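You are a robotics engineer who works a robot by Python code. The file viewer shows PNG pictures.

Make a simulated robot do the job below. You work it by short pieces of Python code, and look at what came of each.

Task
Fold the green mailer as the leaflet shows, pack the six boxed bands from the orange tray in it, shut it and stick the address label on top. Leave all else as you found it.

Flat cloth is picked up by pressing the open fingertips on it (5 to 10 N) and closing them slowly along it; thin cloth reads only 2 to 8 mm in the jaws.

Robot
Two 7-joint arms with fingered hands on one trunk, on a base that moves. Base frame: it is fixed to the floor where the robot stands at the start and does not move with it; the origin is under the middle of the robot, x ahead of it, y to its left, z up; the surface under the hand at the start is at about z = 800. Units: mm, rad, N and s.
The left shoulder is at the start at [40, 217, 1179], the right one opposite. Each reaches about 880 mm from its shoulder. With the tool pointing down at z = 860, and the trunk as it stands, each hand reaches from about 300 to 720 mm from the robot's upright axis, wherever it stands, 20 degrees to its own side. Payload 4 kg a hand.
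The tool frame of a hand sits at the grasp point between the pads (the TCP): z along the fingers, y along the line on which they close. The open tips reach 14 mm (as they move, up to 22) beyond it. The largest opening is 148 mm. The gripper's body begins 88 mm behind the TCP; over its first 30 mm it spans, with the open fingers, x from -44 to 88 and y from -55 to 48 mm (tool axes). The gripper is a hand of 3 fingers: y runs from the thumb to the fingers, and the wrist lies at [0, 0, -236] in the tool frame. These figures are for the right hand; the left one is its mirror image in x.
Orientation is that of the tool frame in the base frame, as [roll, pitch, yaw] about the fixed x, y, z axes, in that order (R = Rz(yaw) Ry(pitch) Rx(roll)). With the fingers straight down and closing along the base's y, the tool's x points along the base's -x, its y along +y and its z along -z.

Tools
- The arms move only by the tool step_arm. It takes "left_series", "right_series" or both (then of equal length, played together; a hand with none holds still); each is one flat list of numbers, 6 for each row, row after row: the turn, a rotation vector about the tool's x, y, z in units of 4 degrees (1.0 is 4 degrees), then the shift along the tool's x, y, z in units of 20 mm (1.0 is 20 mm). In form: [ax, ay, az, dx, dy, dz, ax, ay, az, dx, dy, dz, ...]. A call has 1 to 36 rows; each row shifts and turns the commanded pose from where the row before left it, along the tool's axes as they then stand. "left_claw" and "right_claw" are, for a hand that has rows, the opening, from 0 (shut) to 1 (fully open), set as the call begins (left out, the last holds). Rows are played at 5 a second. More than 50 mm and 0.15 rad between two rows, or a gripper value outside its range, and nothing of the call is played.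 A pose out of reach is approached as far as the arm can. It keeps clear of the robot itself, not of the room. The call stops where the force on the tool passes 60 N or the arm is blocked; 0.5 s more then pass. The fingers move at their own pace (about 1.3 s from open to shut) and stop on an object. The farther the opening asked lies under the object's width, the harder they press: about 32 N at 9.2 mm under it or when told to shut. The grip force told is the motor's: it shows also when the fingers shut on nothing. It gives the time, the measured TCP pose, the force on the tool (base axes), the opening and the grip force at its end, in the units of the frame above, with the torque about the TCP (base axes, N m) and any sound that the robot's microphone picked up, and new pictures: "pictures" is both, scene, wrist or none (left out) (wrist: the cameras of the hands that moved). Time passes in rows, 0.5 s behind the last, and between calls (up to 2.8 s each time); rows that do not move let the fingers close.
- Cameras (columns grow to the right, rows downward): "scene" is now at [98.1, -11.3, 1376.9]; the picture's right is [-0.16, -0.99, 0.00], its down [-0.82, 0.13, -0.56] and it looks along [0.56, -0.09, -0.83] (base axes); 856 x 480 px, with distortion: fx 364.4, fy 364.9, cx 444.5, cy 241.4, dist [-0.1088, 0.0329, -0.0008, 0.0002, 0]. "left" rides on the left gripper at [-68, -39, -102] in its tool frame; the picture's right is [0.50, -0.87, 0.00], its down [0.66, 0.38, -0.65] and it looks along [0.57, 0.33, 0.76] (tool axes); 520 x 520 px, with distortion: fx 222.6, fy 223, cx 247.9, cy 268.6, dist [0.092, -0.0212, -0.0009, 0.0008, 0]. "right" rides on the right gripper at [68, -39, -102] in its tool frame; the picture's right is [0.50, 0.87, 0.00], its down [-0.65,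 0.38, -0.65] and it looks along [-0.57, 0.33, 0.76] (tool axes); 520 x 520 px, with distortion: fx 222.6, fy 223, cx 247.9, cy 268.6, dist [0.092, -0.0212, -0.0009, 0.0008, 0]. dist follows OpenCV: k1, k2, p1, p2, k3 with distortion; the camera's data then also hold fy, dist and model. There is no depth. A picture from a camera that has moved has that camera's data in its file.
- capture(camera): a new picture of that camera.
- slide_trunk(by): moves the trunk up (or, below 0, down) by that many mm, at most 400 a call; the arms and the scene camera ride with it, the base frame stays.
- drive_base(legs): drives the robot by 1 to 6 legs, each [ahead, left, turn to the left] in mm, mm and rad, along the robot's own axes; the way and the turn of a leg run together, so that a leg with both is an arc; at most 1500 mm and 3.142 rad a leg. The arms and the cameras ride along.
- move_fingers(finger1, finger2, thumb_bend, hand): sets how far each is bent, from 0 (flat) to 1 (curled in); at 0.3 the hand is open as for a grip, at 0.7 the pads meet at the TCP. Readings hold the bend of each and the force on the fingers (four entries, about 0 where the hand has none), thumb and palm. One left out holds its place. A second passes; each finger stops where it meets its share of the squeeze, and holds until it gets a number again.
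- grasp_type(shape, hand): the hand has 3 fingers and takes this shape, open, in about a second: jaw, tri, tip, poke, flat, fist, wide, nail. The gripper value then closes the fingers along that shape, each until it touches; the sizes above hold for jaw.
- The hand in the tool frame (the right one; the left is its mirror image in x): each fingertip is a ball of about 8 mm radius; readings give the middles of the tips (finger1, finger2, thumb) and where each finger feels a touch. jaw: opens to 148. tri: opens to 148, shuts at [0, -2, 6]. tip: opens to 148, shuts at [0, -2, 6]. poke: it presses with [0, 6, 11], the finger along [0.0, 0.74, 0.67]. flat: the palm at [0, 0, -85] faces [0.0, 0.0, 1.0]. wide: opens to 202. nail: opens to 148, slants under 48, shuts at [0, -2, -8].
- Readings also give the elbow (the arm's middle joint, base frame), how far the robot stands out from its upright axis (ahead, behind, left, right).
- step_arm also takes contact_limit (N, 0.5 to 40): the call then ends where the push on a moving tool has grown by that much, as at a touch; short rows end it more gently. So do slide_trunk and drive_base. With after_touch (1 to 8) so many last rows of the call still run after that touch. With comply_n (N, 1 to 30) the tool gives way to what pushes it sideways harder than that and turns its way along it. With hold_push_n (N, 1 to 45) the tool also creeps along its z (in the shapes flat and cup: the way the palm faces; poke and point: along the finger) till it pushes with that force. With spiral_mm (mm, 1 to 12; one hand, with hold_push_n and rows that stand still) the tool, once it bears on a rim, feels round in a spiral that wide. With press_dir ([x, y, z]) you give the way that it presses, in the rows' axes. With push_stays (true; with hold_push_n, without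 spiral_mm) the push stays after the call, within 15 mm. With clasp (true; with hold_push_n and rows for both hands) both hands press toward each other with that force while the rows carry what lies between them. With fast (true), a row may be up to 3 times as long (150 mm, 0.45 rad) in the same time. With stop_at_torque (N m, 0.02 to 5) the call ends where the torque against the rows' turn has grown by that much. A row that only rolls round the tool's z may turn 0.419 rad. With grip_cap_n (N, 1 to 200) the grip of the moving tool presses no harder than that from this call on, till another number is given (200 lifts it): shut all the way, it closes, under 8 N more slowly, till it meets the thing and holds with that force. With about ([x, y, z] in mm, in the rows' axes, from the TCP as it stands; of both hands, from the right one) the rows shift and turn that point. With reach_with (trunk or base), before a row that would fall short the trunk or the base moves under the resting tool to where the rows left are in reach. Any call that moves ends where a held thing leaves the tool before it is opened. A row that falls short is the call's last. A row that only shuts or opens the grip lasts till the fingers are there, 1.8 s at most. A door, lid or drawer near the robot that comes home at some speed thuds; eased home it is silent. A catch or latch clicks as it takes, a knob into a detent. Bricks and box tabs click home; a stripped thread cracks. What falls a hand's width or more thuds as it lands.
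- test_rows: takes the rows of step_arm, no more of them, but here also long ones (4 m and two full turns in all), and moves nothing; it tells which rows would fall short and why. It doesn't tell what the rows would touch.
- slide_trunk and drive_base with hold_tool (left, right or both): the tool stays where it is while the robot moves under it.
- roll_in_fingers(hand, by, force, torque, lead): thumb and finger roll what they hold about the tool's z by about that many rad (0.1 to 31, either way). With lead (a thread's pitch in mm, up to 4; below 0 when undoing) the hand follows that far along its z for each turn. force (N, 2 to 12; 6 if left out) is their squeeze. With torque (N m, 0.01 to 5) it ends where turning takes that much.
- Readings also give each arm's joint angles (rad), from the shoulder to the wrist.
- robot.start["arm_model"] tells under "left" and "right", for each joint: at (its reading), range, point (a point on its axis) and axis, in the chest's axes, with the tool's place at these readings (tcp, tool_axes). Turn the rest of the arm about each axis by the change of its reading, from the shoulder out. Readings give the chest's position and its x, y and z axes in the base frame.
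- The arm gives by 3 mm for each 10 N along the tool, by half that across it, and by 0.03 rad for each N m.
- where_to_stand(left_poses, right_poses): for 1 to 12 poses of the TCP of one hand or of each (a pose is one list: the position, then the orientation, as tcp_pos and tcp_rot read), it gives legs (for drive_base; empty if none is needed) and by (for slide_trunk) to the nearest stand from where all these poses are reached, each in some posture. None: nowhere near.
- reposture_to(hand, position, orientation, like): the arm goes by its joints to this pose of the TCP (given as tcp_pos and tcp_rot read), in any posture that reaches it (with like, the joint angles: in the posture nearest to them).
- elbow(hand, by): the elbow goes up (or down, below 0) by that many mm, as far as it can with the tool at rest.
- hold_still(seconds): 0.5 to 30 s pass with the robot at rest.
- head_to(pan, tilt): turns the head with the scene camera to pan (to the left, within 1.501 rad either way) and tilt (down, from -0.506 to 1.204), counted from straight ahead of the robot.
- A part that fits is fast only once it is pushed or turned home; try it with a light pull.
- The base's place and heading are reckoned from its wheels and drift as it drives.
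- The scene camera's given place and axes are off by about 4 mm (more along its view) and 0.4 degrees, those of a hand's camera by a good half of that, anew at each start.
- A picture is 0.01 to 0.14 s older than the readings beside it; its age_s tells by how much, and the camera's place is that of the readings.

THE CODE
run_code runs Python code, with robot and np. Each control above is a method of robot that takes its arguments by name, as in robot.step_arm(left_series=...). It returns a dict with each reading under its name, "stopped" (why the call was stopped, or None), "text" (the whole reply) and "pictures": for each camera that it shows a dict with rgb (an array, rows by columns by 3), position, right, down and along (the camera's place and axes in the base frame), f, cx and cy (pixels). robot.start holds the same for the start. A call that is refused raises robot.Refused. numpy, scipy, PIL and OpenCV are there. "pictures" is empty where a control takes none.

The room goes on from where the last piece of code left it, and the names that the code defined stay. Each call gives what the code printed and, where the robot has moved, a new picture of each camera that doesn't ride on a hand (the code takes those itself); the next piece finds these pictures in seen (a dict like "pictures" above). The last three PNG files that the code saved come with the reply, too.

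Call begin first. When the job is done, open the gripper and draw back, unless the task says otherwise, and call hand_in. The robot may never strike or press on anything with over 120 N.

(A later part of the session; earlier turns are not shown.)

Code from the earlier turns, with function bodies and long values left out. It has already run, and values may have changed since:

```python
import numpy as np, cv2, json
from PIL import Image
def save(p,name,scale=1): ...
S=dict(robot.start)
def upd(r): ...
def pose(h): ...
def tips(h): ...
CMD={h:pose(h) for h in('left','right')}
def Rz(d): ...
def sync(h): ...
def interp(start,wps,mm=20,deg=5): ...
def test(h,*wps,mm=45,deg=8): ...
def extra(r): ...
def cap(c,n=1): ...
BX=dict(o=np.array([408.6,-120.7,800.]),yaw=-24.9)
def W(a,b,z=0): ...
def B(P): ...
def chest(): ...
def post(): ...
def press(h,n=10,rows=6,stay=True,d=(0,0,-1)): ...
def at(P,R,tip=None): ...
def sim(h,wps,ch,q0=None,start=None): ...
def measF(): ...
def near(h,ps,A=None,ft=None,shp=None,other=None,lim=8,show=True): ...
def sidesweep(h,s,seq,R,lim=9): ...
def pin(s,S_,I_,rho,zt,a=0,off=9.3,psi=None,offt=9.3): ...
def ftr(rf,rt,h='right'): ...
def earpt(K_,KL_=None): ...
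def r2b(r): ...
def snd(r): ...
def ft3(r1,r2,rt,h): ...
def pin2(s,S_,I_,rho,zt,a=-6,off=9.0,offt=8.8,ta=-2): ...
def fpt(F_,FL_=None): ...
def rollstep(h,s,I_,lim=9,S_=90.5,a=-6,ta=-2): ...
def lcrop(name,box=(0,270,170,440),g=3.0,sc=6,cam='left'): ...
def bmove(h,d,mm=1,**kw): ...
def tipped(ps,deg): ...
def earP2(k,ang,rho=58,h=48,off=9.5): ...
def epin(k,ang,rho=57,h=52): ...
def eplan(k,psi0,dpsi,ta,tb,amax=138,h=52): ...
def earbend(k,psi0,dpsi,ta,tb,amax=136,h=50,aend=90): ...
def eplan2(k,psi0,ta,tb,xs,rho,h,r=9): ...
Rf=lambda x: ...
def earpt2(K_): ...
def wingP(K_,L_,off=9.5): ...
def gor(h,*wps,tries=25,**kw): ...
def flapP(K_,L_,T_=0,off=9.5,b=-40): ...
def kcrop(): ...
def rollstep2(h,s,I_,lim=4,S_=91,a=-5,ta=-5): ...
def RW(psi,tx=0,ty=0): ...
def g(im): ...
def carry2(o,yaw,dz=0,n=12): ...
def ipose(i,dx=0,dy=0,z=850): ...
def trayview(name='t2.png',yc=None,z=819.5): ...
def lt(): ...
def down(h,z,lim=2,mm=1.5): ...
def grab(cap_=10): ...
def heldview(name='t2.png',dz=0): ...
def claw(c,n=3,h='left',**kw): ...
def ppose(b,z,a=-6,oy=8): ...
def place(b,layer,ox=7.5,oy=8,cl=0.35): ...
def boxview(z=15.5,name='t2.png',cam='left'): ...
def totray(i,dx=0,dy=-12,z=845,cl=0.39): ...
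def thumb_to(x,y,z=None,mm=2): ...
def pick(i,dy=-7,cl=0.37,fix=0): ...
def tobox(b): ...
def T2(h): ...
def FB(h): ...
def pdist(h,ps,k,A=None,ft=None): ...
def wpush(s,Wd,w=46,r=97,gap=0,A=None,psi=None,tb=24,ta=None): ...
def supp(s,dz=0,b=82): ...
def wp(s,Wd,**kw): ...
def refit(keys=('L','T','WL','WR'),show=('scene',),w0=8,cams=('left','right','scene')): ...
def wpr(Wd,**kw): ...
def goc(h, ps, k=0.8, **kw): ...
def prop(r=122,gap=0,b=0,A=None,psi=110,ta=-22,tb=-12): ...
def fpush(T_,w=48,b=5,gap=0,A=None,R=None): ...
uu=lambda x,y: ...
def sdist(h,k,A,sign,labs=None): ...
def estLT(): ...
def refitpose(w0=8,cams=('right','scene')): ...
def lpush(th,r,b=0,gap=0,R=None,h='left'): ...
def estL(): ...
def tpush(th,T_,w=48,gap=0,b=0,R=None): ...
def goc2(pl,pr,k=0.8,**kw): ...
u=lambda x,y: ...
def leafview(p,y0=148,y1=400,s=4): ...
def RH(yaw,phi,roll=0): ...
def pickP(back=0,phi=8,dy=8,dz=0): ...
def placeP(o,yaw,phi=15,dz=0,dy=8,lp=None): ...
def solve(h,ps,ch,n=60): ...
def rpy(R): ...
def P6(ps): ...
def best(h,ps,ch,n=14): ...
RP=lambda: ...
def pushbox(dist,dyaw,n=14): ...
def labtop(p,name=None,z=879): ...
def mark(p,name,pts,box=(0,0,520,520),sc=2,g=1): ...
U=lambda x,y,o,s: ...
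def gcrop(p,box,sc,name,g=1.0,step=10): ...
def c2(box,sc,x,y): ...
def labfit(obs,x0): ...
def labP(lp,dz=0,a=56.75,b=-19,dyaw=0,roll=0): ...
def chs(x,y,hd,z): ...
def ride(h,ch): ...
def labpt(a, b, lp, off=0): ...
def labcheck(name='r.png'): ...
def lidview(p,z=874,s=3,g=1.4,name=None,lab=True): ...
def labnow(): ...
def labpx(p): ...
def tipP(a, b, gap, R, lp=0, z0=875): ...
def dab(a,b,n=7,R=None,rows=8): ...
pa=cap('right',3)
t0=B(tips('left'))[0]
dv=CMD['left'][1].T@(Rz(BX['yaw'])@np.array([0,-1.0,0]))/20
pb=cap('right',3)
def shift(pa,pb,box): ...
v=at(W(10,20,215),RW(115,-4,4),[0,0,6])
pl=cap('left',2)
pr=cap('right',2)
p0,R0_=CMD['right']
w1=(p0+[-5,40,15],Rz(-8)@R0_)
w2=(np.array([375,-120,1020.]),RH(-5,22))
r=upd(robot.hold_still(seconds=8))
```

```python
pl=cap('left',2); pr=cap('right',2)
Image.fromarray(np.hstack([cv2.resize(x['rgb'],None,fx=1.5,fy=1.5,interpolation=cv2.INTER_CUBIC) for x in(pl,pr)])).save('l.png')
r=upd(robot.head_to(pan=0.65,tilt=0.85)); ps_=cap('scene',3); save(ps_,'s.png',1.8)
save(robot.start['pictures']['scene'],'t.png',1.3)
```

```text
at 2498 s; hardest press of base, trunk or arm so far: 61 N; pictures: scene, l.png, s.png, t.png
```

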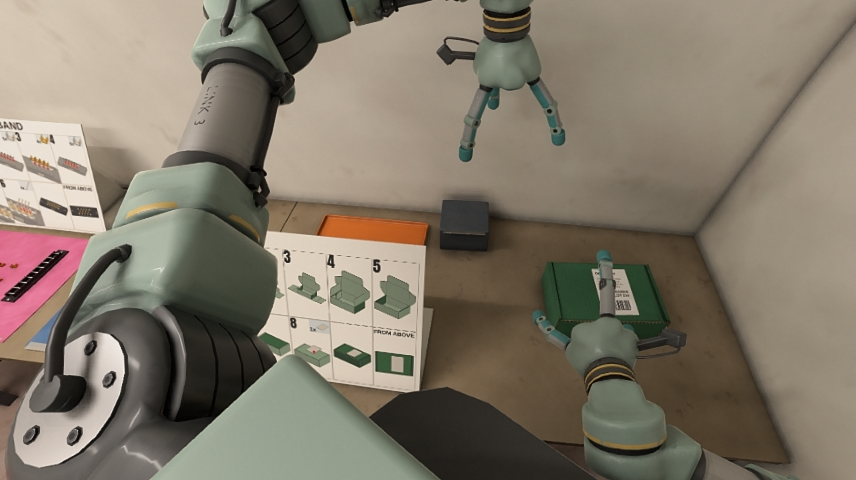

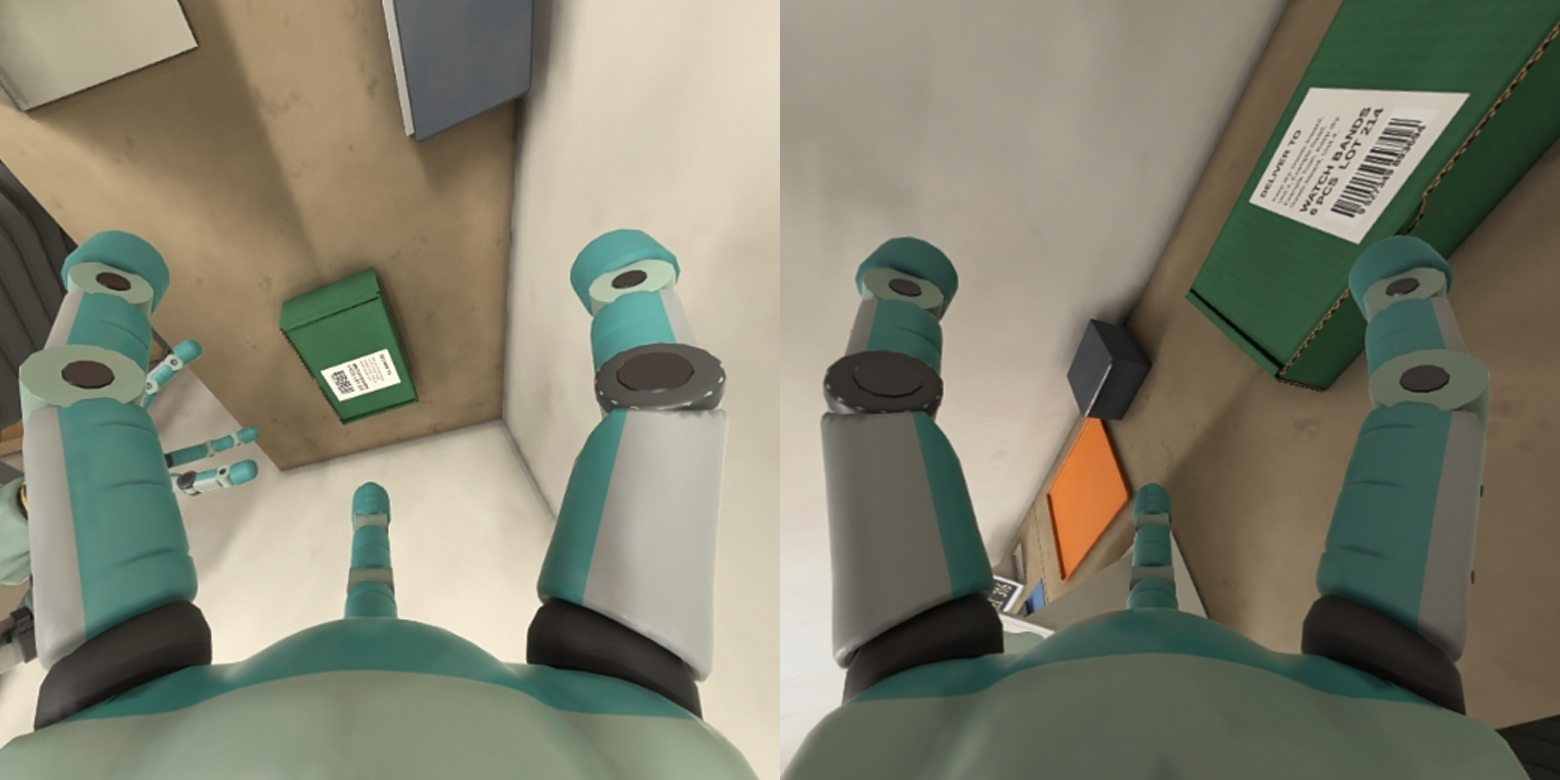

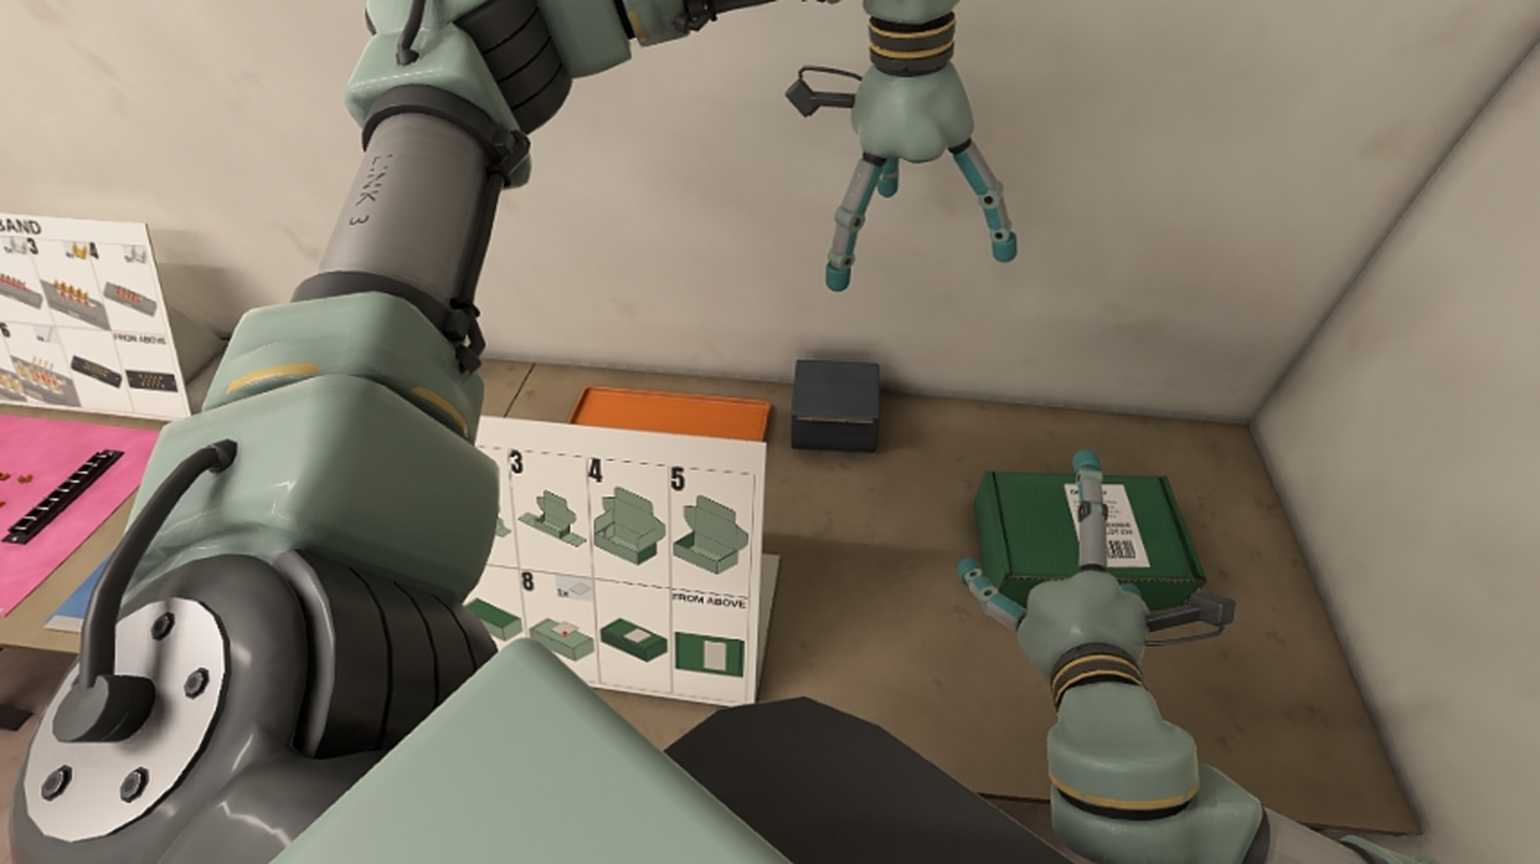

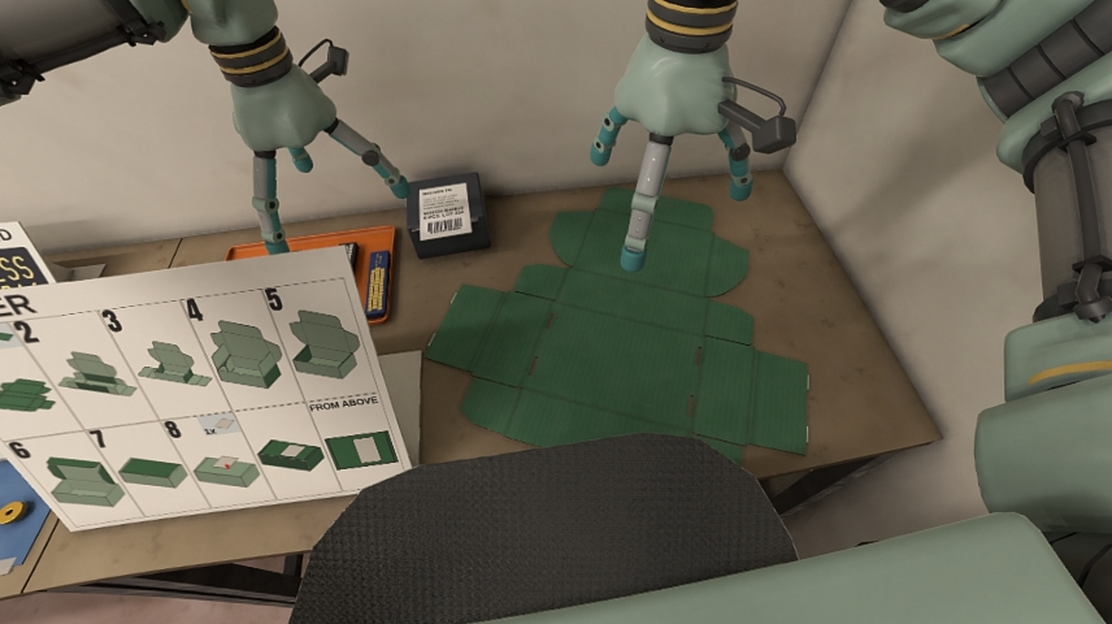

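Request:
hand_in()

```text
Handed in.
```

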